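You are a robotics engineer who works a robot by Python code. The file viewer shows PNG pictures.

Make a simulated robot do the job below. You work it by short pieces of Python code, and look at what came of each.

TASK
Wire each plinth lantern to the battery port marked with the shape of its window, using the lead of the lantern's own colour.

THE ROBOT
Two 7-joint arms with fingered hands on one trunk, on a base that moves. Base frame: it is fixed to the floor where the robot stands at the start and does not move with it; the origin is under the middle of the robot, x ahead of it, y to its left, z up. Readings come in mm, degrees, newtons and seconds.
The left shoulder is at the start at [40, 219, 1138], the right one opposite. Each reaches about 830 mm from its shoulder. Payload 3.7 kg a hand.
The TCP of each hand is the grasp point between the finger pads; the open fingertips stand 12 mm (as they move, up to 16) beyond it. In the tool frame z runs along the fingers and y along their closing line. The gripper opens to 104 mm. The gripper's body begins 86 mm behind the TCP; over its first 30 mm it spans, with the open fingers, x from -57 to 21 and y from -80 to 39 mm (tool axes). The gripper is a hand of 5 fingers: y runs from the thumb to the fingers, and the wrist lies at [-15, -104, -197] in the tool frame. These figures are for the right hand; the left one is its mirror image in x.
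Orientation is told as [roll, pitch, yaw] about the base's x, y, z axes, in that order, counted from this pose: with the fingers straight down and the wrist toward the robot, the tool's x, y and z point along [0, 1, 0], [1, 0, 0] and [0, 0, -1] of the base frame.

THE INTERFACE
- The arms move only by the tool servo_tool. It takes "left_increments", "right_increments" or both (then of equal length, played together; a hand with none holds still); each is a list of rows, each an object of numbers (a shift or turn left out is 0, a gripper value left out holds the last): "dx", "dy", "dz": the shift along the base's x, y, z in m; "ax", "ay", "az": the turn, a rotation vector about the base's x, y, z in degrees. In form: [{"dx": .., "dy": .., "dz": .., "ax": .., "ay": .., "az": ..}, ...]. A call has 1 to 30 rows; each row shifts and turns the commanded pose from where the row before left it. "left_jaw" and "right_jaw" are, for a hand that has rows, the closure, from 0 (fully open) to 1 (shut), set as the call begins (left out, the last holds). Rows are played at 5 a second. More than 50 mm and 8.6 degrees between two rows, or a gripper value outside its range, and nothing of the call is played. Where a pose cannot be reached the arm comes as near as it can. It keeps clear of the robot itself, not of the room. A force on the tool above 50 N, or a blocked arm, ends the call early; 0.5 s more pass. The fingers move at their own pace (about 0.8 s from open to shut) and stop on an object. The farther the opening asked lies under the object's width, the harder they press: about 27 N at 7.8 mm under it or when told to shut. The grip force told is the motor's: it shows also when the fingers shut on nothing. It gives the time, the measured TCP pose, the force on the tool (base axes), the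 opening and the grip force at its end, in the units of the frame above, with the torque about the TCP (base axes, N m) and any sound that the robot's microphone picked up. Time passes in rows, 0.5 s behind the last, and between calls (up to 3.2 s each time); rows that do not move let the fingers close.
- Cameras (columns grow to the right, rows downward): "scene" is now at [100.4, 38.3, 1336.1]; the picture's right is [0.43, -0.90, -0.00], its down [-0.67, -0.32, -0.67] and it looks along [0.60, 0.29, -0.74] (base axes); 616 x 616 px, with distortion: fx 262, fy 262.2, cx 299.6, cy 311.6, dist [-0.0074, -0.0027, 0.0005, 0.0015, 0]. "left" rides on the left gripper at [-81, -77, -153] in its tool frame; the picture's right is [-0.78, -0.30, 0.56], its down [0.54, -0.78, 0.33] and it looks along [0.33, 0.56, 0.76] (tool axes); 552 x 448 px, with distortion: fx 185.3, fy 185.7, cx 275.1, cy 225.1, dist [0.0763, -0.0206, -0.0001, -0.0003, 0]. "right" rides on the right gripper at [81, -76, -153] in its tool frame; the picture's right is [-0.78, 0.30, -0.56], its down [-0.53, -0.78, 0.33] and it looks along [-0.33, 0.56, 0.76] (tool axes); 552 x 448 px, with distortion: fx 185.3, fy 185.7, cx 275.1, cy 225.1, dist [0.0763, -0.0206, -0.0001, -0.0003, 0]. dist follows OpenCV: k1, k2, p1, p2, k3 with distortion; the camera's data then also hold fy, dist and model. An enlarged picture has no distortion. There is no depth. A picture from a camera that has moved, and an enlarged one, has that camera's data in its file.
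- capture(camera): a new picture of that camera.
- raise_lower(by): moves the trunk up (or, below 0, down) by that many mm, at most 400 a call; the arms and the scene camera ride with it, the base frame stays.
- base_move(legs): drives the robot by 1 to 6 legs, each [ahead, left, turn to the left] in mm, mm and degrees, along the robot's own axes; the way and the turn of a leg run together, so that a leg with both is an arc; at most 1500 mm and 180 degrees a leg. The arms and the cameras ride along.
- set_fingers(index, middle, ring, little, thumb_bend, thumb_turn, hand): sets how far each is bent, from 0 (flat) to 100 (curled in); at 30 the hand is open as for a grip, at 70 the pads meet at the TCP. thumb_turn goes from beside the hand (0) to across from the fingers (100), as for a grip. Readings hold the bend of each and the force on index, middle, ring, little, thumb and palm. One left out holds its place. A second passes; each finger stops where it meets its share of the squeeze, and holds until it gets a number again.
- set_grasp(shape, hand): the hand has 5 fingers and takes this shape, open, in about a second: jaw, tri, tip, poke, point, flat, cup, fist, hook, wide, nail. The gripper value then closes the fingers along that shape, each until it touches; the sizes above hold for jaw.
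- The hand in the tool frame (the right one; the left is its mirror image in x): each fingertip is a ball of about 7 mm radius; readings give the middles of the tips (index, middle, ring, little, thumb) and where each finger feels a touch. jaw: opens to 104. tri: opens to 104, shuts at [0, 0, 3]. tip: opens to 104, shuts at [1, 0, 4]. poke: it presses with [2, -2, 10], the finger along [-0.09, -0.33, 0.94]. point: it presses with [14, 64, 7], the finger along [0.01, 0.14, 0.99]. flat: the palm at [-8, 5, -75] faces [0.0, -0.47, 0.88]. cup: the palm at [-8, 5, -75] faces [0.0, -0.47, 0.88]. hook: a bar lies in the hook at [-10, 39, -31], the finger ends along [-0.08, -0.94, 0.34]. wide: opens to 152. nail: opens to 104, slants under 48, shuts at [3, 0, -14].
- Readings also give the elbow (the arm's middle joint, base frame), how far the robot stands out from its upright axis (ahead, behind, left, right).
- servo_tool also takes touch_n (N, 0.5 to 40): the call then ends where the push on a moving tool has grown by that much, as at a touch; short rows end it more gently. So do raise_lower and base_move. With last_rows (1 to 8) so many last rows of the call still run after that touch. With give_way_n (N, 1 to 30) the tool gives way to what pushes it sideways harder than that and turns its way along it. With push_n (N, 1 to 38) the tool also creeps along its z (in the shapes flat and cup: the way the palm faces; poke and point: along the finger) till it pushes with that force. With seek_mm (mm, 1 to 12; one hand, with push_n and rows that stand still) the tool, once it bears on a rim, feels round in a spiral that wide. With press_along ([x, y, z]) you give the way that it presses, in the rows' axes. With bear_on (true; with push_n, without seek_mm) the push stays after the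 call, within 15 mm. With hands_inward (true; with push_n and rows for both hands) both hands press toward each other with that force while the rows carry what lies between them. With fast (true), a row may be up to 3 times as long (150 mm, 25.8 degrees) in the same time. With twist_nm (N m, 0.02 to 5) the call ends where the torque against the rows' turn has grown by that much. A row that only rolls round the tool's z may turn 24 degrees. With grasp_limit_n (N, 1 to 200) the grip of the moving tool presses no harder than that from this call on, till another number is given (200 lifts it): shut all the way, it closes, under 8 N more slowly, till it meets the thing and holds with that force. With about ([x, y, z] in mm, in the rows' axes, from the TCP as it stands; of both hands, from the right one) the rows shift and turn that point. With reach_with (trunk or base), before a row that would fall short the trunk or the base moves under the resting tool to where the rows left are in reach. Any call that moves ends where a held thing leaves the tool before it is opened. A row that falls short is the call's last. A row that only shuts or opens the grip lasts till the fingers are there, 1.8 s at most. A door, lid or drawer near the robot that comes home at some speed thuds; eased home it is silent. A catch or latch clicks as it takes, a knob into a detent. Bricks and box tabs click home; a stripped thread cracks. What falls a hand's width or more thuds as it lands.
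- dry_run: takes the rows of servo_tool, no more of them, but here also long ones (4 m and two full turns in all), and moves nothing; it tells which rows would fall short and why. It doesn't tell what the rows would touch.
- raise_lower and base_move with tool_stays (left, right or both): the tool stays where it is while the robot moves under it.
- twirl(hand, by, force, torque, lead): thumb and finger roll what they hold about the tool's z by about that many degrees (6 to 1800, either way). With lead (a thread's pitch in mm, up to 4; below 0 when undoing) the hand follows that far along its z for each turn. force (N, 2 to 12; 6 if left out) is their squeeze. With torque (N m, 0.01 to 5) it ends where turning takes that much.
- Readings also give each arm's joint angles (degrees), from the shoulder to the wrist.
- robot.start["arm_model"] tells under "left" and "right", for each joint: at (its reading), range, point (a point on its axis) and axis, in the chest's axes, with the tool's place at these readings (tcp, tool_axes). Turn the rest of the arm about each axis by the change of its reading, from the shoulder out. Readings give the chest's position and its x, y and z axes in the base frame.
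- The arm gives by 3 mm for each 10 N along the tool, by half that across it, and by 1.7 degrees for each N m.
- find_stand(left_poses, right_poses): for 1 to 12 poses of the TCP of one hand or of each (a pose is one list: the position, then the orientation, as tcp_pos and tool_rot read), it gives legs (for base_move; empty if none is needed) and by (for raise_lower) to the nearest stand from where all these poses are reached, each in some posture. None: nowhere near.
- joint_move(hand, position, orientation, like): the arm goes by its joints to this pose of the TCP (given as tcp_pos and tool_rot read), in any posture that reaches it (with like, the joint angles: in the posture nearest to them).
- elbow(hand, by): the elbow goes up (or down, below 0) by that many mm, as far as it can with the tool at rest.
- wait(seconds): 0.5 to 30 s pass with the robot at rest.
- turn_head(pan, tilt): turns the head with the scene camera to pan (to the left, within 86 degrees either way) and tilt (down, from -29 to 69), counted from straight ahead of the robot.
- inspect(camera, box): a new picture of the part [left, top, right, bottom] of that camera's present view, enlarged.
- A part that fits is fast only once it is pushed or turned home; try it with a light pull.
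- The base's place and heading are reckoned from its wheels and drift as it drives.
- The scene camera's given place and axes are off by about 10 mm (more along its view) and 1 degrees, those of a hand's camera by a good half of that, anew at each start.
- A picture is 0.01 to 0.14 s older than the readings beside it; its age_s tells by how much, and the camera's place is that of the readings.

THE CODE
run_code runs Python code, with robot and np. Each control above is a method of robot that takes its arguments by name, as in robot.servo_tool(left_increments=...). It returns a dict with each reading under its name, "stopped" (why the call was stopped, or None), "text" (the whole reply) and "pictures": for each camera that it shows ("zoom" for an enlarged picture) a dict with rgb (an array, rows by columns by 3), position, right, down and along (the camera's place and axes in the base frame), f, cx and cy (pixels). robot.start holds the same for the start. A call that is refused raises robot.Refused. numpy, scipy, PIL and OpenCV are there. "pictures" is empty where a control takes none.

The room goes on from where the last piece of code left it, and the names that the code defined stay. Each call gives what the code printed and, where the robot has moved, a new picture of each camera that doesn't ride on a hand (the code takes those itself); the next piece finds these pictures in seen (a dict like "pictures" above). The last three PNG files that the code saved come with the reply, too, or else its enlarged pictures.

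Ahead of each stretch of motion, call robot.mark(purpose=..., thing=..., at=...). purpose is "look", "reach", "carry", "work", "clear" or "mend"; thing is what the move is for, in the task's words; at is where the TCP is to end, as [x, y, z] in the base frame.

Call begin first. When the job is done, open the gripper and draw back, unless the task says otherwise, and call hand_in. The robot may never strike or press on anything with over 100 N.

Request:
begin()

```text
The code runs in /workdir/runs/start0.
time: 0.0
left_tcp_pos: [297.7, 303.8, 1135.1]
left_tool_rot: [0.1, 0.0, -0.1]
left_wrist_force: [0.4, -0.3, -0.3]
left_moment: [0.01, -0.01, 0.0]
left_opening: 103.7
left_grasp_force: 0.0
left_shape: jaw
left_bend: [30.0, 30.0, 30.0, 30.0, 30.0, 97.0]
left_finger forces: [0.1, 0.0, 0.0, 0.0, 0.0, 0.0]
left_fingertips: [[-6.0, 58.5, 3.5], [11.1, 58.9, 4.1], [27.3, 59.3, -0.2], [42.9, 57.0, -19.3], [-0.2, -58.9, 2.4]]
left_joint angles: [20.0, 100.2, 27.7, 135.9, 104.3, -90.1, 49.8]
left_elbow: [32.7, 530.5, 1204.9]
right_tcp_pos: [384.0, -349.7, 1103.6]
right_tool_rot: [0.2, 0.0, 0.0]
right_wrist_force: [-0.8, 0.4, 0.1]
right_moment: [0.04, 0.01, 0.01]
right_opening: 103.5
right_grasp_force: 0.1
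right_shape: jaw
right_bend: [30.0, 30.0, 30.0, 30.0, 30.0, 97.0]
right_finger forces: [0.0, 0.0, 0.0, 0.0, 0.0, 0.1]
right_fingertips: [[5.6, 58.4, 3.3], [-10.9, 59.5, 4.3], [-28.1, 58.9, -0.2], [-42.5, 57.4, -18.6], [-0.1, -59.1, 2.9]]
right_joint angles: [82.8, 82.7, -45.7, 123.5, -94.0, 93.0, -141.3]
right_elbow: [96.5, -531.8, 1146.1]
trunk travel left (down, up): [-375.0, 96.0]
robot x, y, heading: [2.8, 0.4, 0.2]
stands out: [460.0, 360.0, 602.0, 602.0]
chest position: [0.4, 0.0, 1138.4]
chest axes: [[1.0, 0.0, -0.0001], [0.0, 1.0, 0.0001], [0.0001, -0.0001, 1.0]]
head pan, tilt: [25.6, 47.9]
at 0 s; pictures: scene
```

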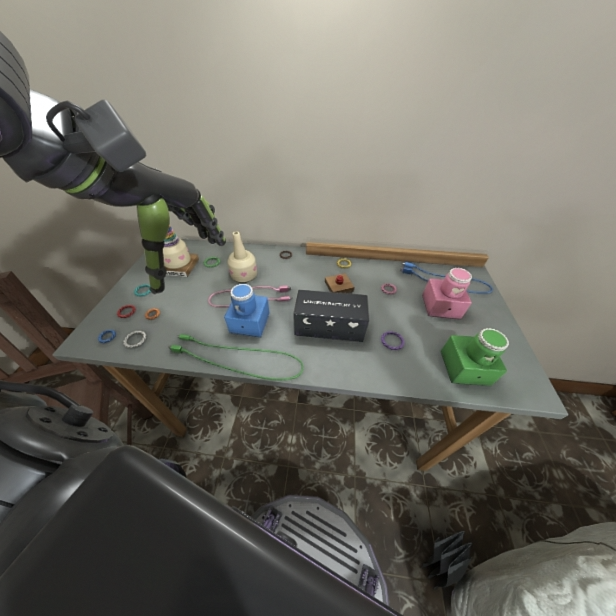

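```python
from PIL import Image
import cv2, json
print(robot.start.keys())
print(robot.start['arm_model'])
def save(p,name):
    Image.fromarray(np.asarray(p['rgb']).astype(np.uint8)).save(name)
Z={}
for nm,box in dict(bat=[280,270,383,350],blue=[195,270,300,350],pink=[395,245,505,330]).items():
    r=robot.inspect(camera='scene',box=box)
    Z[nm]=r['pictures']['zoom']
    print(nm,{k:v for k,v in Z[nm].items() if k!='rgb'},Z[nm]['rgb'].shape)
    save(Z[nm],nm+'.png')
```

```text
dict_keys(['stopped', 'text', 'time', 'left_tcp_pos', 'left_tool_rot', 'left_wrist_force', 'left_moment', 'left_opening', 'left_grasp_force', 'left_shape', 'left_bend', 'left_finger forces', 'left_fingertips', 'left_joint angles', 'left_elbow', 'right_tcp_pos', 'right_tool_rot', 'right_wrist_force', 'right_moment', 'right_opening', 'right_grasp_force', 'right_shape', 'right_bend', 'right_finger forces', 'right_fingertips', 'right_joint angles', 'right_elbow', 'trunk travel left (down, up)', 'robot x, y, heading', 'stands out', 'chest position', 'chest axes', 'head pan, tilt', 'pictures', 'arm_model'])
{'left': {'at': [19.95, 100.25, 27.74, 135.86, 104.3, -90.1, 49.79], 'range': [[-66.0, 170.0], [-23.0, 147.0], [-147.0, 147.0], [2.0, 144.0], [-164.0, 164.0], [-115.0, 115.0], [-172.0, 172.0]], 'point': [[40.0, 150.7, 0.6], [40.0, 219.3, 0.6], [34.2, 312.9, 16.5], [34.2, 529.8, 68.2], [91.2, 470.7, 117.6], [193.6, 318.6, 195.3], [226.7, 318.6, 151.4]], 'axis': [[0.0, -1.0, 0.0001], [0.94, 0.0, 0.3412], [0.0607, -0.9841, -0.1671], [0.7348, 0.1574, -0.6598], [-0.514, 0.7639, -0.3903], [-0.6104, -0.6454, -0.4592], [-0.6017, 0.0008, 0.7987]], 'slides': [False, False, False, False, False, False, False], 'tcp': [298.0, 303.5, -1.9], 'tool_axes': [[0.0007, 1.0, -0.0004], [1.0, -0.0007, -0.0001], [-0.0001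, -0.0004, -1.0]]}, 'right': {'at': [82.82, 82.73, -45.72, 123.5, -94.03, 93.02, -141.31], 'range': [[-66.0, 170.0], [-23.0, 147.0], [-147.0, 147.0], [2.0, 144.0], [-164.0, 164.0], [-115.0, 115.0], [-172.0, 172.0]], 'point': [[40.0, -150.5, 0.6], [40.0, -219.0, 0.6], [51.9, -313.4, -0.9], [95.6, -531.9, 7.7], [161.8, -489.0, 62.1], [279.5, -365.0, 164.1], [312.6, -364.9, 120.2]], 'axis': [[0.0, -1.0, 0.0001], [-0.1249, -0.0001, -0.9922], [0.1255, -0.992, -0.0157], [-0.5976, -0.0882, 0.7969], [0.591, 0.6231, 0.5122], [-0.4984, 0.7814, -0.3755], [0.6022, 0.0005, -0.7984]], 'slides': [False, False, False, False, False, False, False], 'tcp': [384.0, -349.8, -33.1], 'tool_axes': [[0.0008, 1.0, 0.0013], [1.0, -0.0008, 0.0005], [0.0005, 0.0013, -1.0]]}}
bat {'position': array([ 100.4,   38.3, 1336.1]), 'right': array([ 4.317e-01, -9.020e-01, -1.000e-04]), 'down': array([-0.6695, -0.3203, -0.6702]), 'along': array([ 0.6045,  0.2894, -0.7422]), 'f': 1567.0, 'cx': 117.5, 'cy': 317.5, 'age_s': 0.036} (616, 616, 3)
blue {'position': array([ 100.4,   38.3, 1336.1]), 'right': array([ 4.317e-01, -9.020e-01, -1.000e-04]), 'down': array([-0.6695, -0.3203, -0.6702]), 'along': array([ 0.6045,  0.2894, -0.7422]), 'f': 1530.9, 'cx': 613.3, 'cy': 317.5, 'age_s': 0.036} (616, 616, 3)
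pink {'position': array([ 100.4,   38.3, 1336.1]), 'right': array([ 4.317e-01, -9.020e-01, -1.000e-04]), 'down': array([-0.6695, -0.3203, -0.6702]), 'along': array([ 0.6045,  0.2894, -0.7422]), 'f': 1458.6, 'cx': -530.8, 'cy': 443.1, 'age_s': 0.036} (616, 616, 3)
at 0 s; pictures: bat.png, blue.png, pink.png
```

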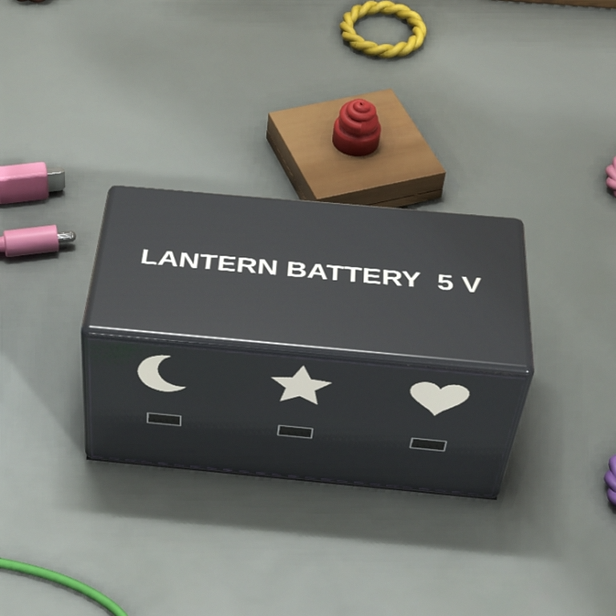

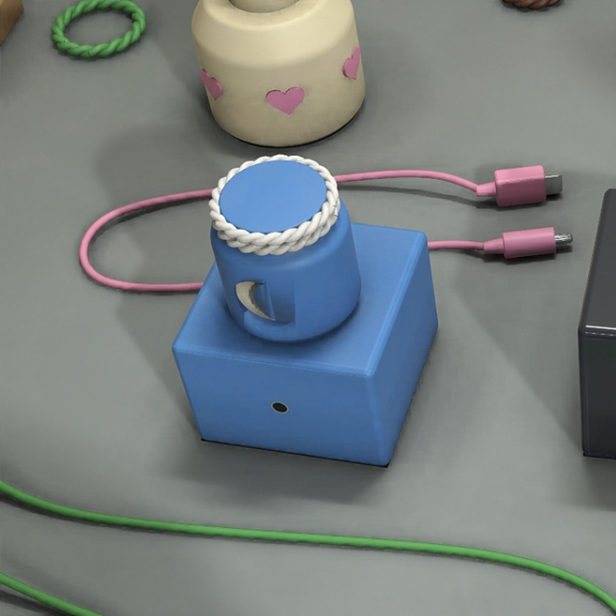

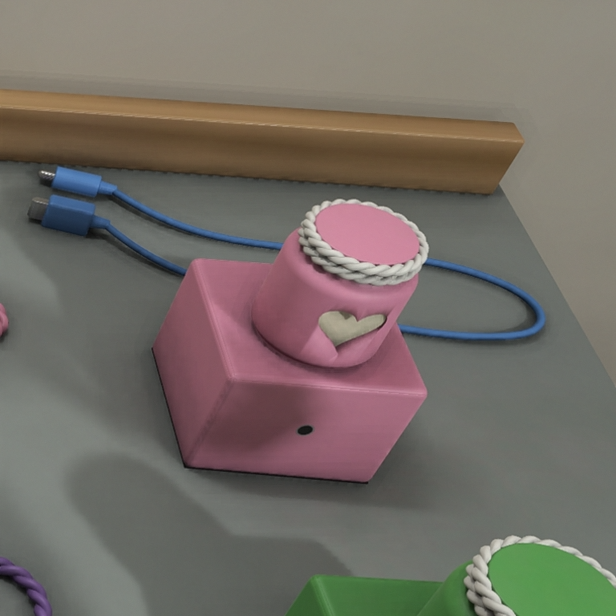

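```python
for nm,box in dict(green=[425,305,530,400],glead=[155,305,260,400],all=[40,170,580,480]).items():
    r=robot.inspect(camera='scene',box=box)
    Z[nm]=r['pictures']['zoom']
    print(nm,{k:v for k,v in Z[nm].items() if k!='rgb'},Z[nm]['rgb'].shape)
    save(Z[nm],nm+'.png')
```

```text
green {'position': array([ 100.4,   38.3, 1336.1]), 'right': array([ 4.317e-01, -9.020e-01, -1.000e-04]), 'down': array([-0.6695, -0.3203, -0.6702]), 'along': array([ 0.6045,  0.2894, -0.7422]), 'f': 1522.0, 'cx': -728.3, 'cy': 69.6, 'age_s': 0.036} (616, 616, 3)
glead {'position': array([ 100.4,   38.3, 1336.1]), 'right': array([ 4.317e-01, -9.020e-01, -1.000e-04]), 'down': array([-0.6695, -0.3203, -0.6702]), 'along': array([ 0.6045,  0.2894, -0.7422]), 'f': 1524.5, 'cx': 846.7, 'cy': 69.3, 'age_s': 0.036} (616, 616, 3)
all {'position': array([ 100.4,   38.3, 1336.1]), 'right': array([ 4.317e-01, -9.020e-01, -1.000e-04]), 'down': array([-0.6695, -0.3203, -0.6702]), 'along': array([ 0.6045,  0.2894, -0.7422]), 'f': 293.9, 'cx': 297.3, 'cy': 292.7, 'age_s': 0.036} (616, 616, 3)
at 0 s; pictures: green.png, glead.png, all.png
```

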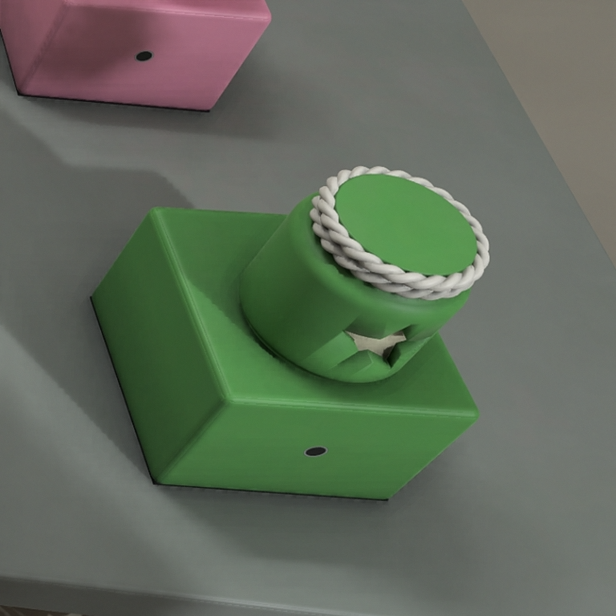

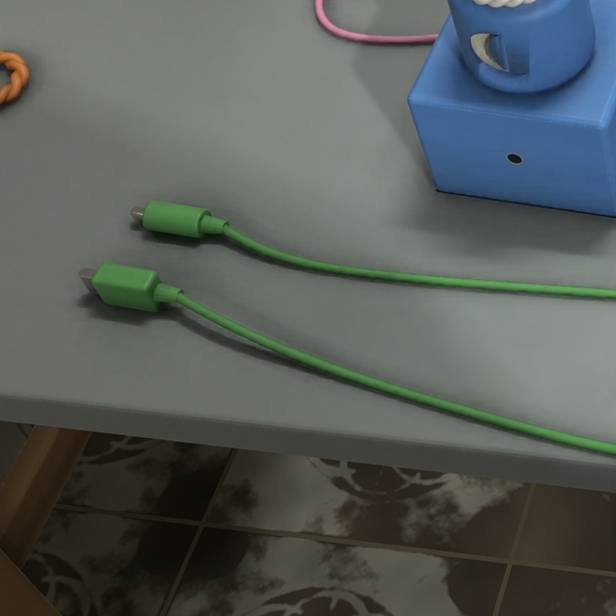

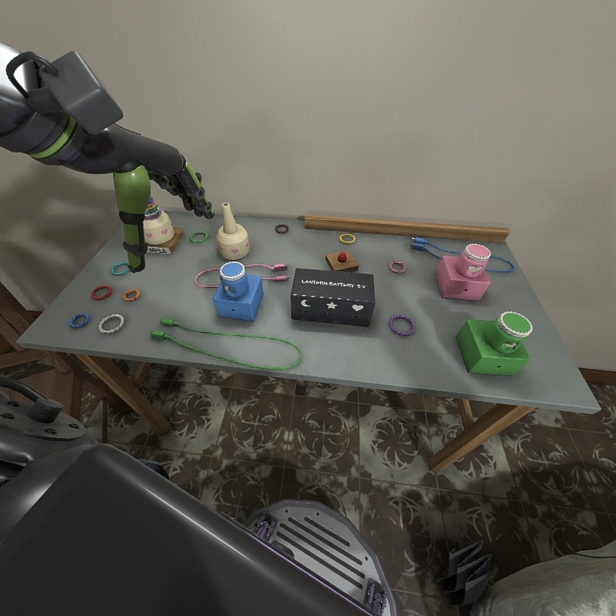

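```python
C={}
for c in ['left','right','scene']:
    r=robot.capture(camera=c)
    C[c]=r['pictures'][c]
    print(c,{k:v for k,v in C[c].items() if k!='rgb'})
    im=Image.fromarray(C[c]['rgb']); im=im.resize((im.width*2,im.height*2),Image.LANCZOS); im.save(c+'.png')
```

```text
left {'position': array([ 223.1,  221.1, 1286.6]), 'right': array([-0.2974, -0.7762, -0.556 ]), 'down': array([-0.777 ,  0.5351, -0.3316]), 'along': array([ 0.5549,  0.3333, -0.7622]), 'f': 185.3, 'cx': 275.1, 'cy': 225.1, 'fy': 185.7, 'dist': array([ 0.0763, -0.0206, -0.0001, -0.0003,  0.    ]), 'model': 'radial', 'age_s': 0.018}
right {'position': array([ 307.2, -267.8, 1256.6]), 'right': array([ 0.2963, -0.7763,  0.5565]), 'down': array([-0.7763, -0.5352, -0.3331]), 'along': array([ 0.5564, -0.3332, -0.7612]), 'f': 185.3, 'cx': 275.1, 'cy': 225.1, 'fy': 185.7, 'dist': array([ 0.0763, -0.0206, -0.0001, -0.0003,  0.    ]), 'model': 'radial', 'age_s': 0.037}
scene {'position': array([ 100.4,   38.3, 1336.1]), 'right': array([ 4.317e-01, -9.020e-01, -1.000e-04]), 'down': array([-0.6695, -0.3203, -0.6702]), 'along': array([ 0.6045,  0.2894, -0.7422]), 'f': 262.0, 'cx': 299.6, 'cy': 311.6, 'fy': 262.2, 'dist': array([-0.0074, -0.0027,  0.0005,  0.0015,  0.    ]), 'model': 'radial', 'age_s': 0.036}
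at 0 s; pictures: left.png, right.png, scene.png
```

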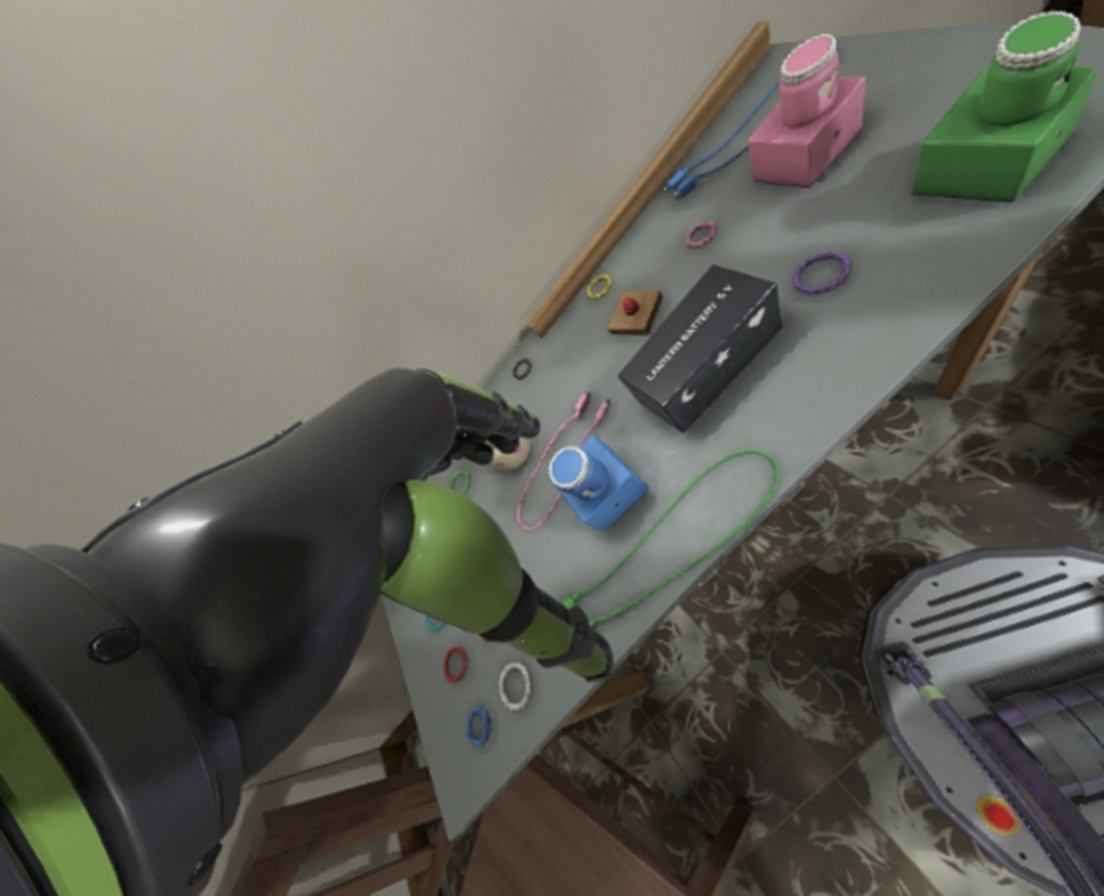

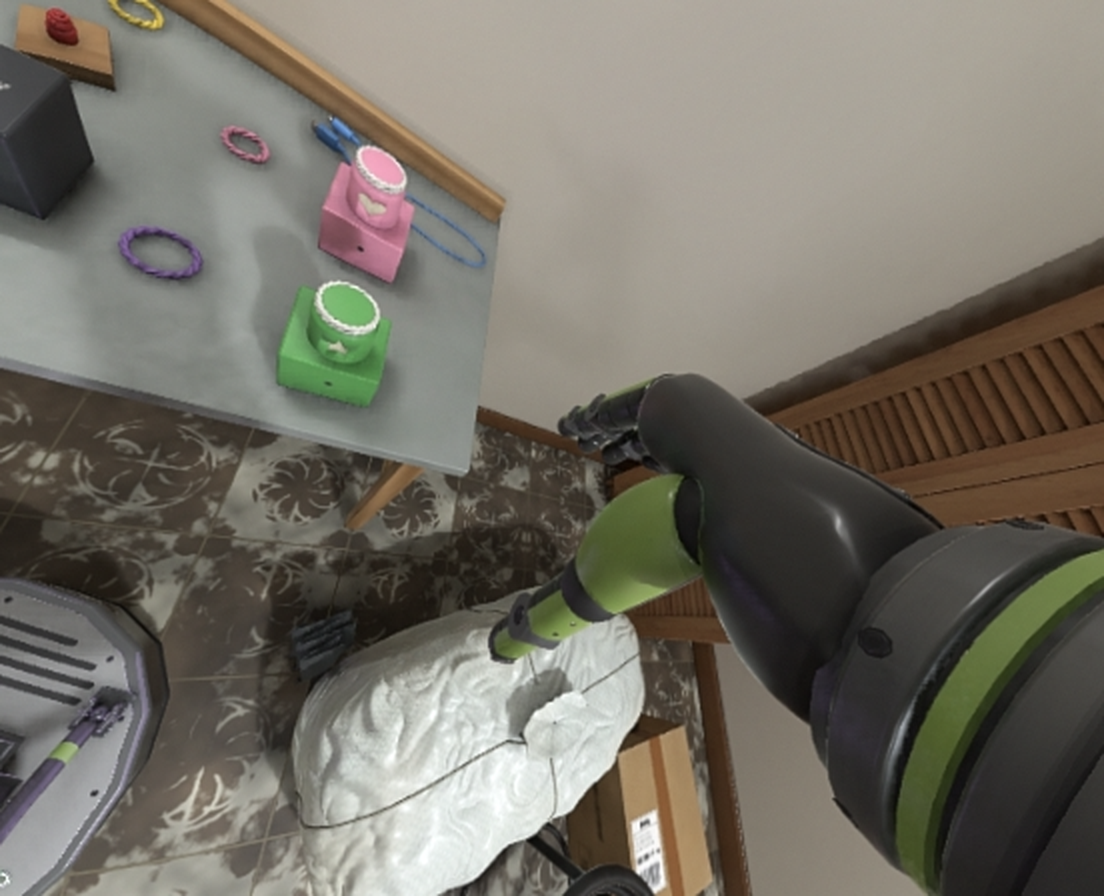

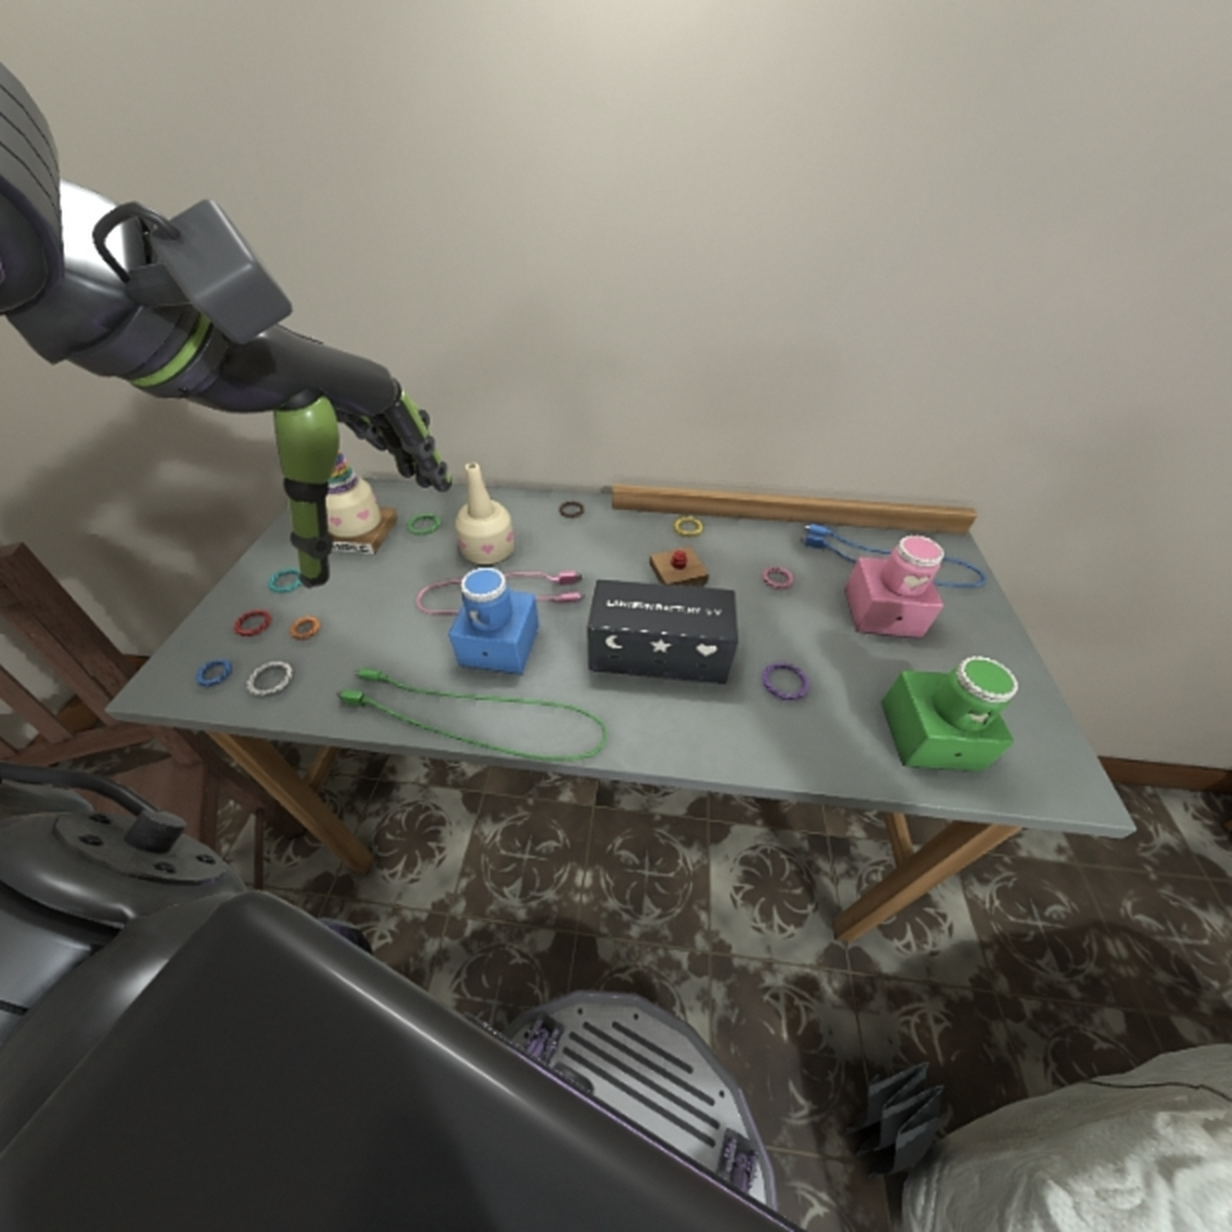

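```python
import pickle
from scipy.spatial.transform import Rotation as Rot
from scipy.optimize import least_squares
np.set_printoptions(precision=2,suppress=True,linewidth=160)
def camR(p):
    R=np.array([p['right'],p['down'],p['along']],float).T
    u,s,vt=np.linalg.svd(R); return u@vt
def Kmat(p): return np.array([[p['f'],0,p['cx']],[0,p.get('fy',p['f']),p['cy']],[0,0,1.]])
def dist(p): return np.array(p.get('dist',np.zeros(5)),float)
def ray(p,uv):
    n=cv2.undistortPointsIter(np.array([[uv]],float),Kmat(p),dist(p),None,None,(3,100,1e-9))[0,0]
    d=camR(p)@np.array([n[0],n[1],1]); return np.array(p['position'],float),d/np.linalg.norm(d)
def onz(p,uv,z):
    o,d=ray(p,uv); return o+d*(z-o[2])/d[2]
def proj(p,X):
    X=np.atleast_2d(np.array(X,float)); Xc=(X-p['position'])@camR(p)
    x=Xc[:,0]/Xc[:,2]; y=Xc[:,1]/Xc[:,2]; k1,k2,p1,p2,k3=dist(p); r2=x*x+y*y
    g=1+k1*r2+k2*r2**2+k3*r2**3
    xd=x*g+2*p1*x*y+p2*(r2+2*x*x); yd=y*g+p1*(r2+2*y*y)+2*p2*x*y
    return np.stack([p['f']*xd+p['cx'],p.get('fy',p['f'])*yd+p['cy']],1)
def tri(obs):
    A=np.zeros((3,3));b=np.zeros(3);rs=[]
    for p,uv in obs:
        o,d=ray(p,uv);M=np.eye(3)-np.outer(d,d);A+=M;b+=M@o;rs.append((o,M))
    X=np.linalg.solve(A,b); return X,[round(float(np.linalg.norm(M@(X-o))),1) for o,M in rs]
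h=lambda u,v:((u+.5)/2-.5,(v+.5)/2-.5)
pts={'purple':((786,681),(822,272),(160,253)),'pinkring':((778,578),(701,234),(245,145)),'yellow':((688,526),(599,286),(136,11)),
'pinktop':((921,549),(809,57),(380,167)),'greentop':((987,676),(1038,38),(347,305)),'pinkhole':((899,618),(837,134),(360,249)),'cornerR':((1136,829),None,(469,469)),'cornerL':((106,711),(451,839),None),'white':((269,678),(514,686),None),'blring':((213,672),(478,726),None),'bluetop':((484,583),(570,466),None)}
for k,v in pts.items():
    obs=[(C[c],h(*uv)) for c,uv in zip(['scene','left','right'],v) if uv]
    print(k,*tri(obs))
```

```text
purple [554.92   0.78 809.45] [10.9, 4.4, 6.8]
pinkring [743.89  53.19 808.04] [13.5, 6.7, 6.9]
yellow [806.62 216.87 808.69] [14.5, 7.8, 6.9]
pinktop [729.8 -98.7 925.5] [10.1, 4.6, 5.6]
greentop [ 547.82 -169.75  924.56] [8.5, 2.5, 6.0]
pinkhole [ 697.63 -109.84  836.84] [10.3, 4.8, 5.7]
cornerR [ 526.23 -366.27  803.35] [9.2, 9.2]
cornerL [151.06 801.44 753.97] [10.7, 10.7]
white [290.31 661.12 733.73] [7.1, 7.1]
blring [261.07 738.83 740.23] [8.4, 8.4]
bluetop [482.94 385.13 869.61] [2.9, 2.9]
at 0 s; pictures: none, as the robot has not moved
```

```python
def corr(p,e):
    q=dict(p); R=camR(p); R2=R@Rot.from_rotvec(np.radians(e[3:6])).as_matrix()
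    q['position']=np.array(p['position'])+R@e[:3]; q['right'],q['down'],q['along']=R2.T; return q
names=list(pts); ontab={'purple':4,'pinkring':4,'yellow':4,'cornerR':0,'cornerL':0,'white':4,'blring':4}
X0=np.array([tri([(C[c],h(*uv)) for c,uv in zip(['scene','left','right'],pts[k]) if uv])[0] for k in names])
def res(x):
    E=x[:18].reshape(3,6); zt=x[18]; X=x[19:].reshape(-1,3); r=[]
    cs=[corr(C[c],E[i]) for i,c in enumerate(['scene','left','right'])]
    for j,k in enumerate(names):
        for i,uv in enumerate(pts[k]):
            if uv: r+=list((proj(cs[i],X[j])[0]-h(*uv))/0.5)
        if k in ontab: r.append((X[j,2]-zt-ontab[k])/1)
    r+=list(E[0]/np.array([6,6,10,.6,.6,.6]))+list(E[1]/np.array([3.5,3.5,6,.35,.35,.35]))+list(E[2]/np.array([3.5,3.5,6,.35,.35,.35]))
    return np.array(r)
s=least_squares(res,np.r_[np.zeros(18),800,X0.ravel()])
print(s.cost,s.x[:18].reshape(3,6),s.x[18]); XX=dict(zip(names,s.x[19:].reshape(-1,3)));print(XX)
E0=s.x[:18].reshape(3,6); ZT=s.x[18]
d=XX['cornerL']-XX['cornerR']; TH=np.degrees(np.arctan2(-d[0],d[1])); print(TH,np.linalg.norm(d))
def Rz(a): return Rot.from_euler('z',a,degrees=True).as_matrix()
def topview(p,z,u0,u1,v0,v1,sc,name,th=None,grid=50):
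    th=TH if th is None else th
    us=np.arange(u1,u0,-1/sc); vs=np.arange(v1,v0,-1/sc); V,U=np.meshgrid(vs,us)
    P=np.stack([U.ravel(),V.ravel(),np.full(U.size,z)],1)@Rz(th).T
    uv=proj(p,P).astype(np.float32).reshape(*U.shape,2)
    im=cv2.remap(np.ascontiguousarray(p['rgb']),uv[...,0],uv[...,1],cv2.INTER_CUBIC)
    ov=im.copy()
    for u in range(int(np.ceil(u0/grid))*grid,int(u1)+1,grid):
        y=int(round((u1-u)*sc)); cv2.line(ov,(0,y),(im.shape[1],y),(255,255,0),1); cv2.putText(im,str(u),(2,y-2),0,.4,(255,255,0),1)
    for v in range(int(np.ceil(v0/grid))*grid,int(v1)+1,grid):
        x=int(round((v1-v)*sc)); cv2.line(ov,(x,0),(x,im.shape[0]),(255,255,0),1); cv2.putText(im,str(v),(x+2,12),0,.4,(255,255,0),1)
    im=cv2.addWeighted(im,.8,ov,.2,0)
    if name: Image.fromarray(im).save(name)
    return im
topview(corr(C['scene'],E0[0]),ZT+3,330,1000,-560,720,1.2,'top.png');
```

```text
6.65016993379383 [[-0.08 -6.81 -5.08  0.76 -0.45  0.02]
 [ 0.86  0.05  4.66 -0.02  0.19 -0.29]
 [-0.33  1.72 -1.7  -0.12  0.06  0.07]] 806.8278026460337
{'purple': array([558.13,   4.35, 811.4 ]), 'pinkring': array([747.77,  56.96, 810.56]), 'yellow': array([811.36, 221.49, 810.84]), 'pinktop': array([735.8 , -95.81, 926.26]), 'greentop': array([ 551.9 , -167.24,  925.56]), 'pinkhole': array([ 702.67, -106.89,  837.85]), 'cornerR': array([ 529.61, -363.07,  806.53]), 'cornerL': array([154.68, 747.01, 806.76]), 'white': array([277.84, 599.12, 810.85]), 'blring': array([252.85, 672.96, 810.86]), 'bluetop': array([445.57, 357.89, 931.5 ])}
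18.662704019982257 1171.6895999398419
at 0 s; pictures: top.png
```

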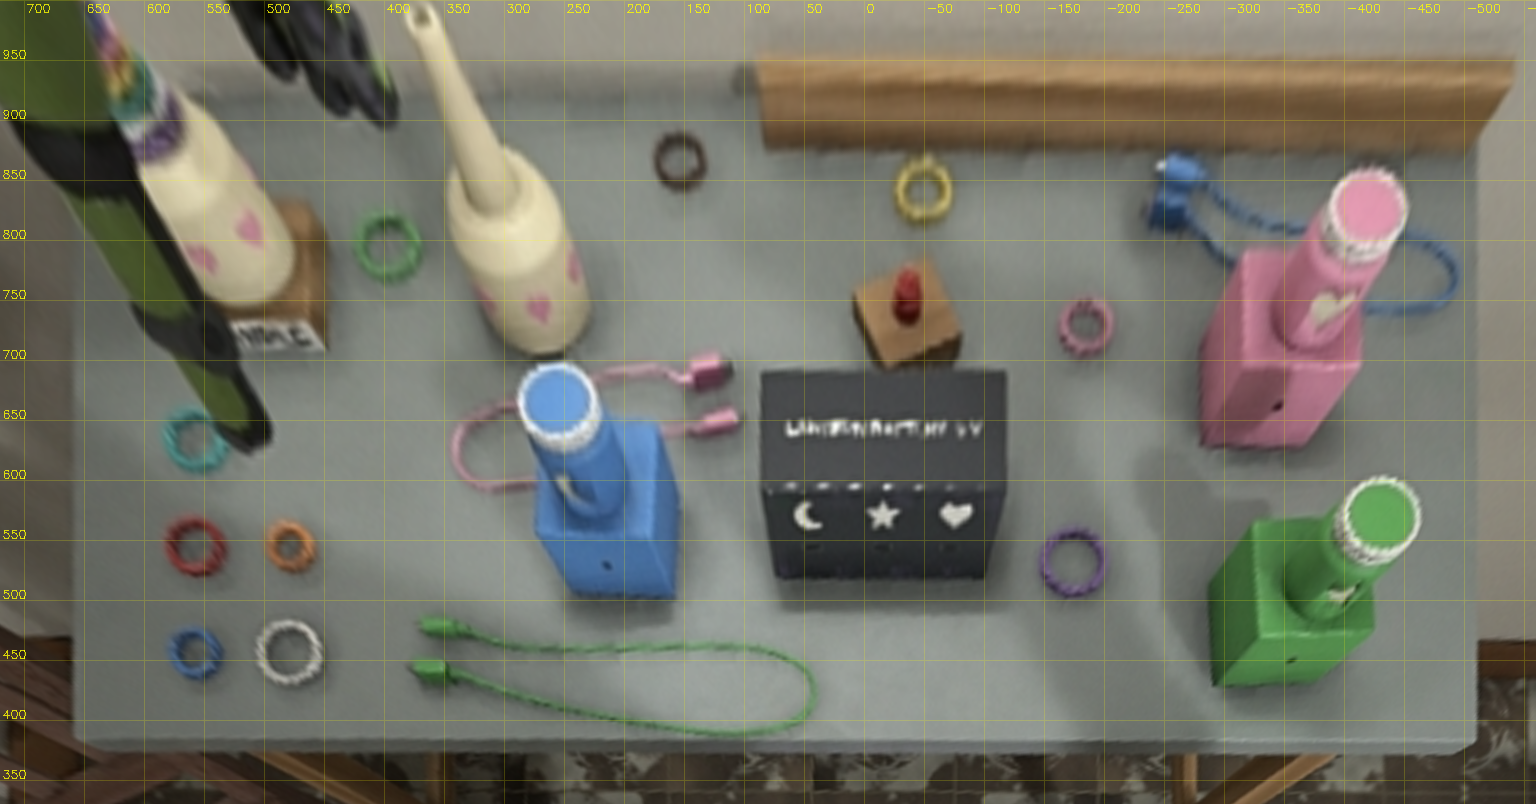

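```python
a=topview(corr(Z['glead'],E0[0]),ZT+6,420,500,300,400,5,None,grid=10)
b=topview(corr(Z['blue'],E0[0]),ZT+6,630,710,90,190,5,None,grid=10)
c=topview(corr(Z['pink'],E0[0]),ZT+6,800,880,-320,-220,5,None,grid=10)
Image.fromarray(np.hstack([a,b,c])).save('plugs.png')
f1=topview(corr(C['scene'],E0[0]),0,-300,1000,-1000,1000,.35,None,grid=100)
f2=topview(corr(C['left'],E0[1]),0,-300,1000,-1000,1000,.35,None,grid=100)
f3=topview(corr(C['right'],E0[2]),0,-300,1000,-1000,1000,.35,None,grid=100)
Image.fromarray(np.vstack([f1,f2,f3])).save('floor.png')
r=robot.inspect(camera='scene',box=[100,140,260,300]); save(r['pictures']['zoom'],'hand.png')
```

```text
at 0 s; pictures: plugs.png, floor.png, hand.png
```

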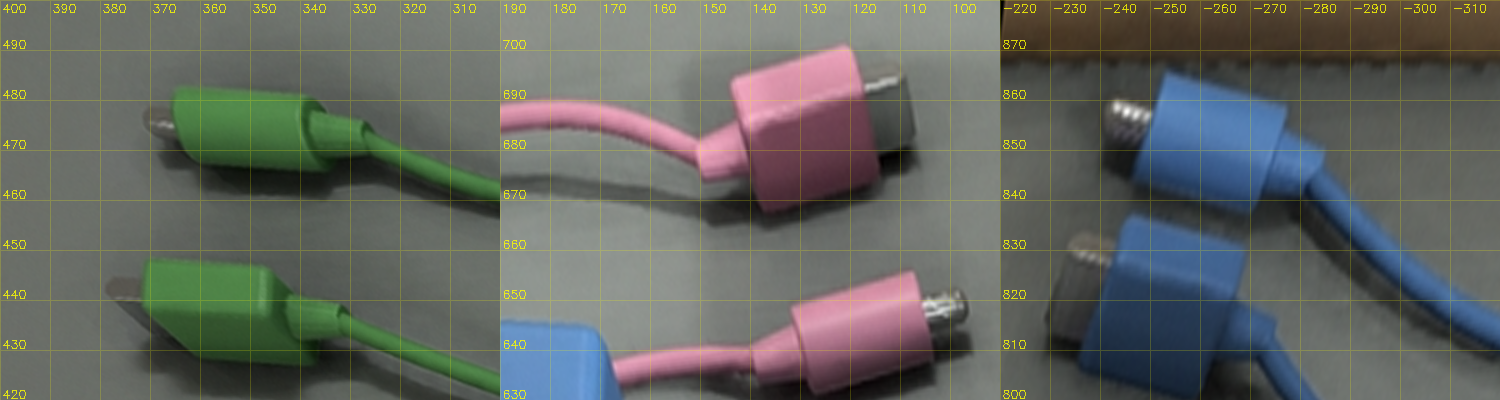

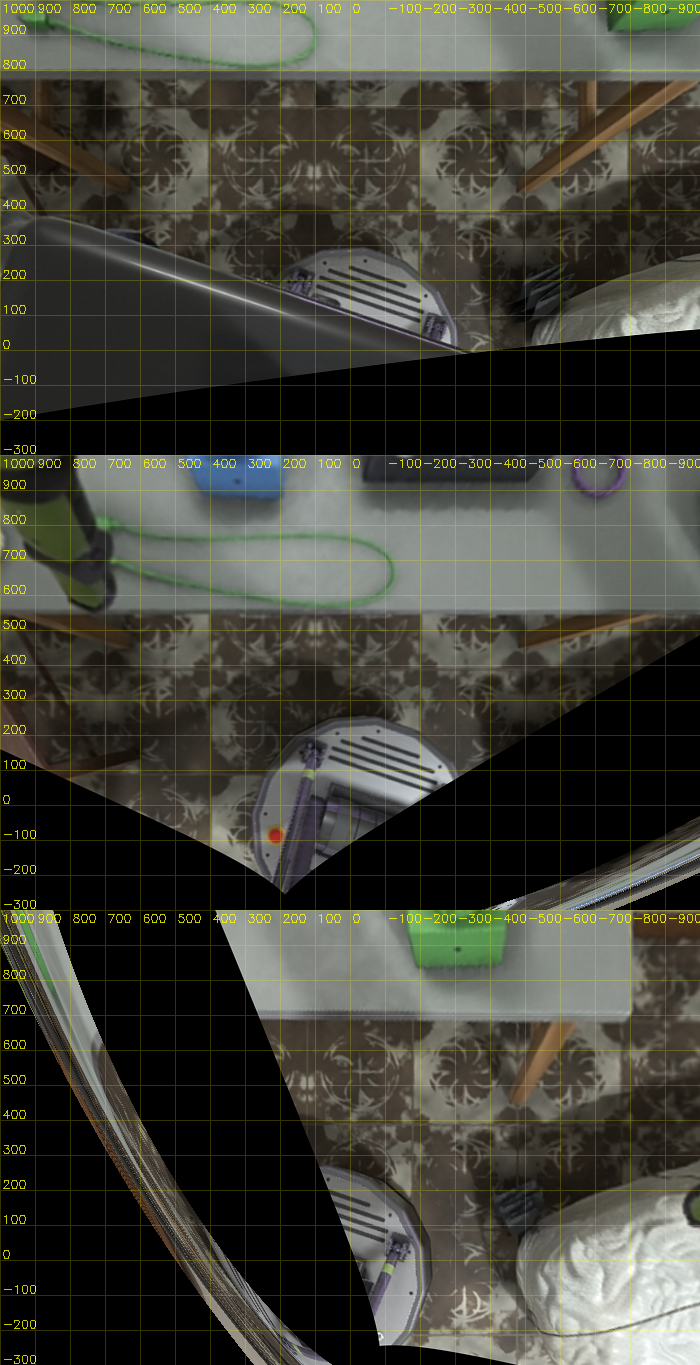

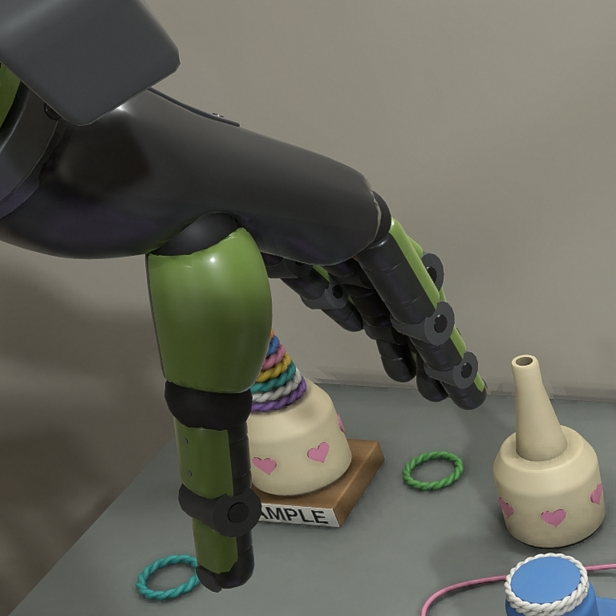

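```python
AM=robot.start['arm_model']
def fk(hand,q,full=False):
    m=AM[hand]; R=np.eye(3); t=np.zeros(3); P=[];A=[]
    for i in range(7):
        p=np.array(m['point'][i]); a=np.array(m['axis'][i]); a=a/np.linalg.norm(a)
        P.append(R@p+t);A.append(R@a)
        Ri=cv2.Rodrigues(a*np.radians(q[i]-m['at'][i]))[0]
        t=t+R@(p-Ri@p); R=R@Ri
    x=R@np.array(m['tcp'])+t; Rt=R@np.array(m['tool_axes']).T
    return (x,Rt,np.array(P),np.array(A)) if full else (x,Rt)
R0=np.array([[0,1,0],[1,0,0],[0,0,-1.]]).T
def rpy2R(r): return Rot.from_euler('xyz',r,degrees=True).as_matrix()@R0
def R2rpy(R): return Rot.from_matrix(R@R0.T).as_euler('xyz',degrees=True)
def ik(hand,x,R,q0,it=60,marg=3):
    rg=np.array(AM[hand]['range']); lo,hi=rg[:,0]+marg,rg[:,1]-marg; q=np.clip(np.array(q0,float),lo,hi); mid=(lo+hi)/2; hw=(hi-lo)/2
    for k in range(it):
        xx,RR,P,A=fk(hand,q,True)
        e=np.r_[(x-xx)/300,cv2.Rodrigues(R@RR.T)[0].ravel()]
        J=np.vstack([np.cross(A,xx-P).T/300,A.T])
        Ji=J.T@np.linalg.inv(J@J.T+1e-3*np.eye(6))
        g=-((q-mid)/hw)**5*0.25 if k<it-8 else np.zeros(7)
        dq=Ji@e+(np.eye(7)-Ji@J)@g
        dq*=min(1,0.4/ (np.abs(dq).max()+1e-9))
        q=np.clip(q+np.degrees(dq),lo,hi)
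    xx,RR,P,A=fk(hand,q,True)
    err=np.linalg.norm(x-xx)+300*np.linalg.norm(cv2.Rodrigues(R@RR.T)[0])
    return q,err,min((q-rg[:,0]).min(),(rg[:,1]-q).min()),P
def graspR(hand,yaw,th=8):
    # nose direction yaw (deg), hand leaning back by th
    n=Rz(yaw)@np.array([1.,0,0]); up=np.array([0,0,1.]); t=np.radians(th)
    f=n*np.cos(t)+up*np.sin(t); z=-up*np.cos(t)+n*np.sin(t)
    x=f if hand=='right' else -f
    return np.array([x,np.cross(z,x),z]).T
print(R2rpy(graspR('right',90)),R2rpy(graspR('left',-90)))
T=lambda X: Rz(-TH)@np.array(X,float)
zb=corr(Z['bat'],E0[0]); zl=corr(Z['blue'],E0[0]); zp=corr(Z['pink'],E0[0]); zg=corr(Z['green'],E0[0])
def face(p,a,b,pts):
    A=onz(p,a,ZT);B=onz(p,b,ZT); d=(A-B)/np.linalg.norm(A-B); n=np.array([d[1],-d[0],0]); out=[]
    for uv in pts:
        o,r=ray(p,uv); X=o+r*((A-o)@n)/(r@n); out.append(T(X)-[0,0,ZT])
    print('base',T(A),T(B),'len',np.linalg.norm(A-B),'yaw',np.degrees(np.arctan2(n[1],n[0]))-TH); print(np.array(out))
face(zb,(86,460),(497,499),[(164,419),(295,432),(428,444),(147,413),(181,426),(82,330),(533,374)])
face(zl,(202,440),(387,467),[(280,407),(174,348),(373,377)])
face(zp,(186,467),(368,483),[(305,430),(233,381),(426,393)])
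face(zg,(155,485),(388,500),[(315,451),(229,403),(479,413)])
```

```text
[ 8.  0. -0.] [-8.  0.  0.]
base [518.48  73.15 806.83] [ 518.9  -101.84  806.83] len 174.99457042875764 yaw 0.13917912631995222
[[ 518.56   39.83   32.81]
 [ 518.69  -14.37   32.2 ]
 [ 518.82  -68.56   32.37]
 [ 518.54   46.94   35.7 ]
 [ 518.57   32.68   29.24]
 [ 518.48   72.99   83.25]
 [ 518.9  -101.84   80.67]]
base [507.26 243.27 806.83] [502.47 157.72 806.83] len 85.68395109666558 yaw -3.2086684156329444
[[504.91 201.31  32.1 ]
 [507.21 242.32  61.96]
 [502.4  156.44  61.  ]]
base [ 629.7  -282.86  806.83] [ 629.48 -368.51  806.83] len 85.64848927191126 yaw -0.14734524942401706
[[ 629.59 -326.31   32.2 ]
 [ 629.7  -283.46   59.71]
 [ 629.49 -367.37   62.12]]
base [ 428.55 -292.9   806.83] [ 432.87 -378.76  806.83] len 85.97257402227604 yaw 2.8799787142293525
[[ 430.75 -336.69   31.98]
 [ 428.58 -293.66   60.55]
 [ 432.76 -376.62   63.95]]
at 0 s; pictures: none, as the robot has not moved
```

```python
import time
tasks={'Gu':('right',[437,352,818],84),'star':('right',[500,-14,844],0),'Gs':('right',[412,-337,844],3),
'Pu':('left',[685,137,818],-76),'heartL':('left',[500,-68,844],0),'Ps':('right',[611,-326,844],0),'Bu':('right',[798,-255,818],78),'moon':('right',[500,40,844],0),'Bs':('right',[487,201,844],-3),'PsL':('left',[611,-326,844],0),'heartR':('right',[500,-68,844],0)}
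rng=np.random.default_rng(0)
def best(hand,X,yaw,st,seeds=None,R=None):
    u0,v0,ps,zc=st; Rb=Rz(ps); x=Rb.T@(np.array(X,float)-[u0,v0,zc]); R=Rb.T@(graspR(hand,yaw) if R is None else R)
    seeds=seeds or [AM[hand]['at']]
    out=[ik(hand,x,R,q0,it=40) for q0 in seeds]
    out.sort(key=lambda o:(o[1]>3,-o[2] if o[1]<=3 else o[1])); return out[0]
t=time.time()
for st in [(0,0,-18.7,1138),(100,100,0,1138),(100,100,0,1230),(150,50,0,1138),(150,0,0,1138),(200,0,0,1138),(200,-50,0,1138),(150,50,20,1138),(180,0,20,1138),(180,0,20,1200),(150,0,-20,1138)]:
    s=''
    for k,(hd,X,y) in tasks.items():
        q,e,m,P=best(hd,X,y,st); s+=f' {k}:'+(f'm{m:.0f}' if e<3 else f'X{e:.0f}')
    print(st,s)
print(time.time()-t)
for hd in AM:
    P=np.array(AM[hd]['point']); print(np.linalg.norm(np.diff(P,axis=0),axis=1))
```

```text
(0, 0, -18.7, 1138)  Gu:X565 star:X156 Gs:m23 Pu:X86 heartL:X303 Ps:m12 Bu:X194 moon:X248 Bs:X645 PsL:X766 heartR:X24
(100, 100, 0, 1138)  Gu:X105 star:m20 Gs:m9 Pu:X367 heartL:X505 Ps:m24 Bu:m18 moon:m19 Bs:X57 PsL:X878 heartR:m19
(100, 100, 0, 1230)  Gu:X106 star:m20 Gs:m14 Pu:X488 heartL:X535 Ps:m32 Bu:X38 moon:m19 Bs:X77 PsL:X890 heartR:m20
(150, 50, 0, 1138)  Gu:X244 star:m21 Gs:X71 Pu:X255 heartL:X421 Ps:m18 Bu:m45 moon:m15 Bs:X159 PsL:X784 heartR:m21
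(150, 0, 0, 1138)  Gu:X360 star:m15 Gs:X86 Pu:X180 heartL:X365 Ps:m17 Bu:m41 moon:m7 Bs:X276 PsL:X729 heartR:m21
(200, 0, 0, 1138)  Gu:X386 star:m13 Gs:X168 Pu:X145 heartL:X361 Ps:m14 Bu:m33 moon:m5 Bs:X271 PsL:X692 heartR:m21
(200, -50, 0, 1138)  Gu:X500 star:m6 Gs:X181 Pu:X65 heartL:X312 Ps:m15 Bu:m30 moon:X46 Bs:X383 PsL:X636 heartR:m13
(150, 50, 20, 1138)  Gu:X38 star:m19 Gs:X214 Pu:X497 heartL:X530 Ps:m16 Bu:m39 moon:m21 Bs:m9 PsL:X867 heartR:m12
(180, 0, 20, 1138)  Gu:X167 star:m22 Gs:X372 Pu:X401 heartL:X457 Ps:m8 Bu:m30 moon:m21 Bs:X32 PsL:X796 heartR:m15
(180, 0, 20, 1200)  Gu:X174 star:m21 Gs:X157 Pu:X479 heartL:X475 Ps:m15 Bu:m22 moon:m20 Bs:X42 PsL:X804 heartR:m20
(150, 0, -20, 1138)  Gu:X523 star:X43 Gs:m9 Pu:m4 heartL:X278 Ps:m24 Bu:m27 moon:X139 Bs:X470 PsL:X608 heartR:m7
3.6318552494049072
[ 68.6   95.12 222.98  95.82 199.14  54.98]
[ 68.5   95.16 222.99  95.82 199.08  54.98]
at 0 s; pictures: none, as the robot has not moved
```

```python
def seeds(hand,n=10):
    rg=np.array(AM[hand]['range']); r=np.random.default_rng(1)
    return [AM[hand]['at']]+[rg[:,0]+(rg[:,1]-rg[:,0])*r.uniform(.15,.85,7) for _ in range(n)]
t=time.time()
for st in [(100,100,0,1138),(100,200,0,1138),(150,0,0,1138),(100,50,20,1138),(150,0,-20,1138)]:
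    print(st)
    for k,(hd,X,y) in tasks.items():
        q,e,m,P=best(hd,X,y,st,seeds(hd)); print('   ',k,(f'm{m:.0f}' if e<3 else f'X{e:.0f}'),q.round(0),'elbow',P[3].round(0))
print(time.time()-t)
```

```text
(100, 100, 0, 1138)
    Gu X74 [  58.  -20.  -91.   80.   21. -101.  106.] elbow [ 286.  -92. -156.]
    star m20 [ 102.   10. -123.  107.  -91.   95.    7.] elbow [ 351. -258.   56.]
    Gs m9 [ 38.  88. -62. 135.  41. -98. 141.] elbow [  67. -535.  -18.]
    Pu m43 [ 77.  20. -95.  84.  41. -69.  93.] elbow [337. 307. -71.]
    heartL X189 [  77.  -20.  -97.   46.   68. -112.  169.] elbow [323.  92. -69.]
    Ps m24 [  87.   56. -105.   92. -126.   91.  -46.] elbow [ 232. -472.  -14.]
    Bu m41 [ 74.  36. -83.  43.  76. -42.  25.] elbow [ 300. -389.  -69.]
    moon m19 [ 101.    1. -121.  100.  -87.   96.    7.] elbow [ 354. -206.   52.]
    Bs X57 [  89.  -20. -110.   65.  -88.  109.    4.] elbow [332. -93. -12.]
    PsL X618 [  68.  -20.  -63.   28.   18. -112.  163.] elbow [315.  94. -99.]
    heartR m19 [ 102.   20. -124.  114.  -97.   96.    4.] elbow [ 339. -313.   53.]
(100, 200, 0, 1138)
    Gu m13 [  78.  -10. -106.  104.   40.  -95.  127.] elbow [ 341. -145.  -71.]
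    star m18 [ 101.   30. -124.  118. -103.   97.    1.] elbow [ 321. -362.   45.]
    Gs m21 [ 41. 100. -68. 123.  44. -77. 130.] elbow [  23. -535.   32.]
    Pu m25 [ 77.   2. -95.  69.  42. -71.  95.] elbow [349. 213. -73.]
    heartL X307 [  70.  -20.  -86.   43.   51. -112.  169.] elbow [314.  92. -97.]
    Ps m31 [  81.   64.  -96.   83. -130.   84.  -61.] elbow [ 195. -495.  -26.]
    Bu X7 [ 75.  29. -67.  11.  89. -44. -13.] elbow [ 318. -357.  -68.]
    moon m20 [ 102.   19. -124.  113.  -96.   95.    5.] elbow [ 341. -304.   54.]
    Bs m14 [  99.   -9. -118.   90.  -82.   99.   10.] elbow [ 348. -151.   39.]
    PsL X767 [  67.  -19.  -63.   28.   17. -112.  167.] elbow [ 315.  101. -105.]
    heartR m15 [  99.   42. -122.  120. -111.  100.   -7.] elbow [ 287. -417.   29.]
(150, 0, 0, 1138)
    Gu X342 [  52.  -20.  -94.   68. -161.  104.  -72.] elbow [ 270.  -92. -178.]
    star m15 [ 101.   -8. -119.  100.  -82.   96.   16.] elbow [ 348. -158.   50.]
    Gs X69 [  53.   73.  -83.  141.   42. -112.  163.] elbow [ 130. -517.  -64.]
    Pu m41 [ 74.  40. -93. 103.  37. -69.  93.] elbow [287. 406. -71.]
    heartL X105 [ 113.  -20. -129.   84.  118.  -83.  169.] elbow [315.  96. 102.]
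    Ps m17 [  94.   49. -115.  108. -118.   98.  -25.] elbow [ 263. -445.    8.]
    Bu m61 [ 67.  40. -75.  72.  50. -54.  55.] elbow [ 278. -408.  -93.]
    moon m7 [  98.  -16. -116.   89.  -81.  100.   14.] elbow [ 339. -115.   33.]
    Bs X219 [  83.  -20. -106.   52.   89. -112.  169.] elbow [329. -92. -38.]
    PsL X650 [  68.  -20.  -39.   12.   -6. -112.  154.] elbow [317.  99. -97.]
    heartR m21 [ 103.    1. -121.  110.  -85.   94.   17.] elbow [ 352. -205.   60.]
(100, 50, 20, 1138)
    Gu m8 [  63.  -15.  -88.   80.   25. -105.  116.] elbow [ 307. -117. -138.]
    star m18 [ 102.   25. -124.  117.  -88.   97.   22.] elbow [ 332. -336.   49.]
    Gs X95 [  72.  113. -109.  141.   37.  -96.  155.] elbow [ -63. -518.   27.]
    Pu m22 [ 76.  -1. -93.  64.  45. -59.  75.] elbow [347. 192. -79.]
    heartL X282 [  62.  -20.  -88.   53.   38. -112.  158.] elbow [ 298.   92. -134.]
    Ps m17 [ 77.  84. -95. 111.  53. -98. 144.] elbow [  93. -532.  -14.]
    Bu m69 [ 61.  69. -74.  75.  60. -44.  51.] elbow [ 156. -509.  -57.]
    moon m19 [ 101.   15. -123.  108.  -82.   96.   21.] elbow [ 347. -284.   52.]
    Bs m11 [  95.  -12. -117.   72.  -75.  103.   15.] elbow [ 347. -138.   16.]
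    PsL X782 [  49.  -20.  -58.   32.  -14. -112.  141.] elbow [ 266.   95. -185.]
    heartR m16 [ 101.   36. -125.  125.  -94.   99.   20.] elbow [ 304. -391.   41.]
(150, 0, -20, 1138)
    Gu X484 [ -9. -20. -83.  69. -45. -92.  59.] elbow [  -1.  -92. -288.]
    star X43 [  92.  -20. -111.   86.  -94.  106.    1.] elbow [332. -93.   5.]
    Gs m9 [  98.   41. -124.  135. -123.  100.  -12.] elbow [ 291. -412.   25.]
    Pu m24 [ 22.  56. -33. 120.  25. -84.  80.] elbow [ 124.  478. -164.]
    heartL X129 [ 131.  -20. -144.  101.  146.  -60.  169.] elbow [273. 100. 181.]
    Ps m24 [  95.   19. -116.   88. -114.   91.  -34.] elbow [ 346. -304.   16.]
    Bu m27 [  78.    4.  -94.   37. -108.   42. -143.] elbow [ 351. -219.  -65.]
    moon X101 [  82.  -20. -104.   76.   76. -112.  169.] elbow [328. -92. -45.]
    Bs X395 [  88.  -20. -109.   58.   94. -108.  169.] elbow [331. -93. -14.]
    PsL X247 [  71.  -19.  -60.   28.   26. -112.  162.] elbow [322. 101. -85.]
    heartR m7 [  99.  -16. -116.   95.  -91.   98.    2.] elbow [ 337. -112.   39.]
15.877783060073853
at 0 s; pictures: none, as the robot has not moved
```

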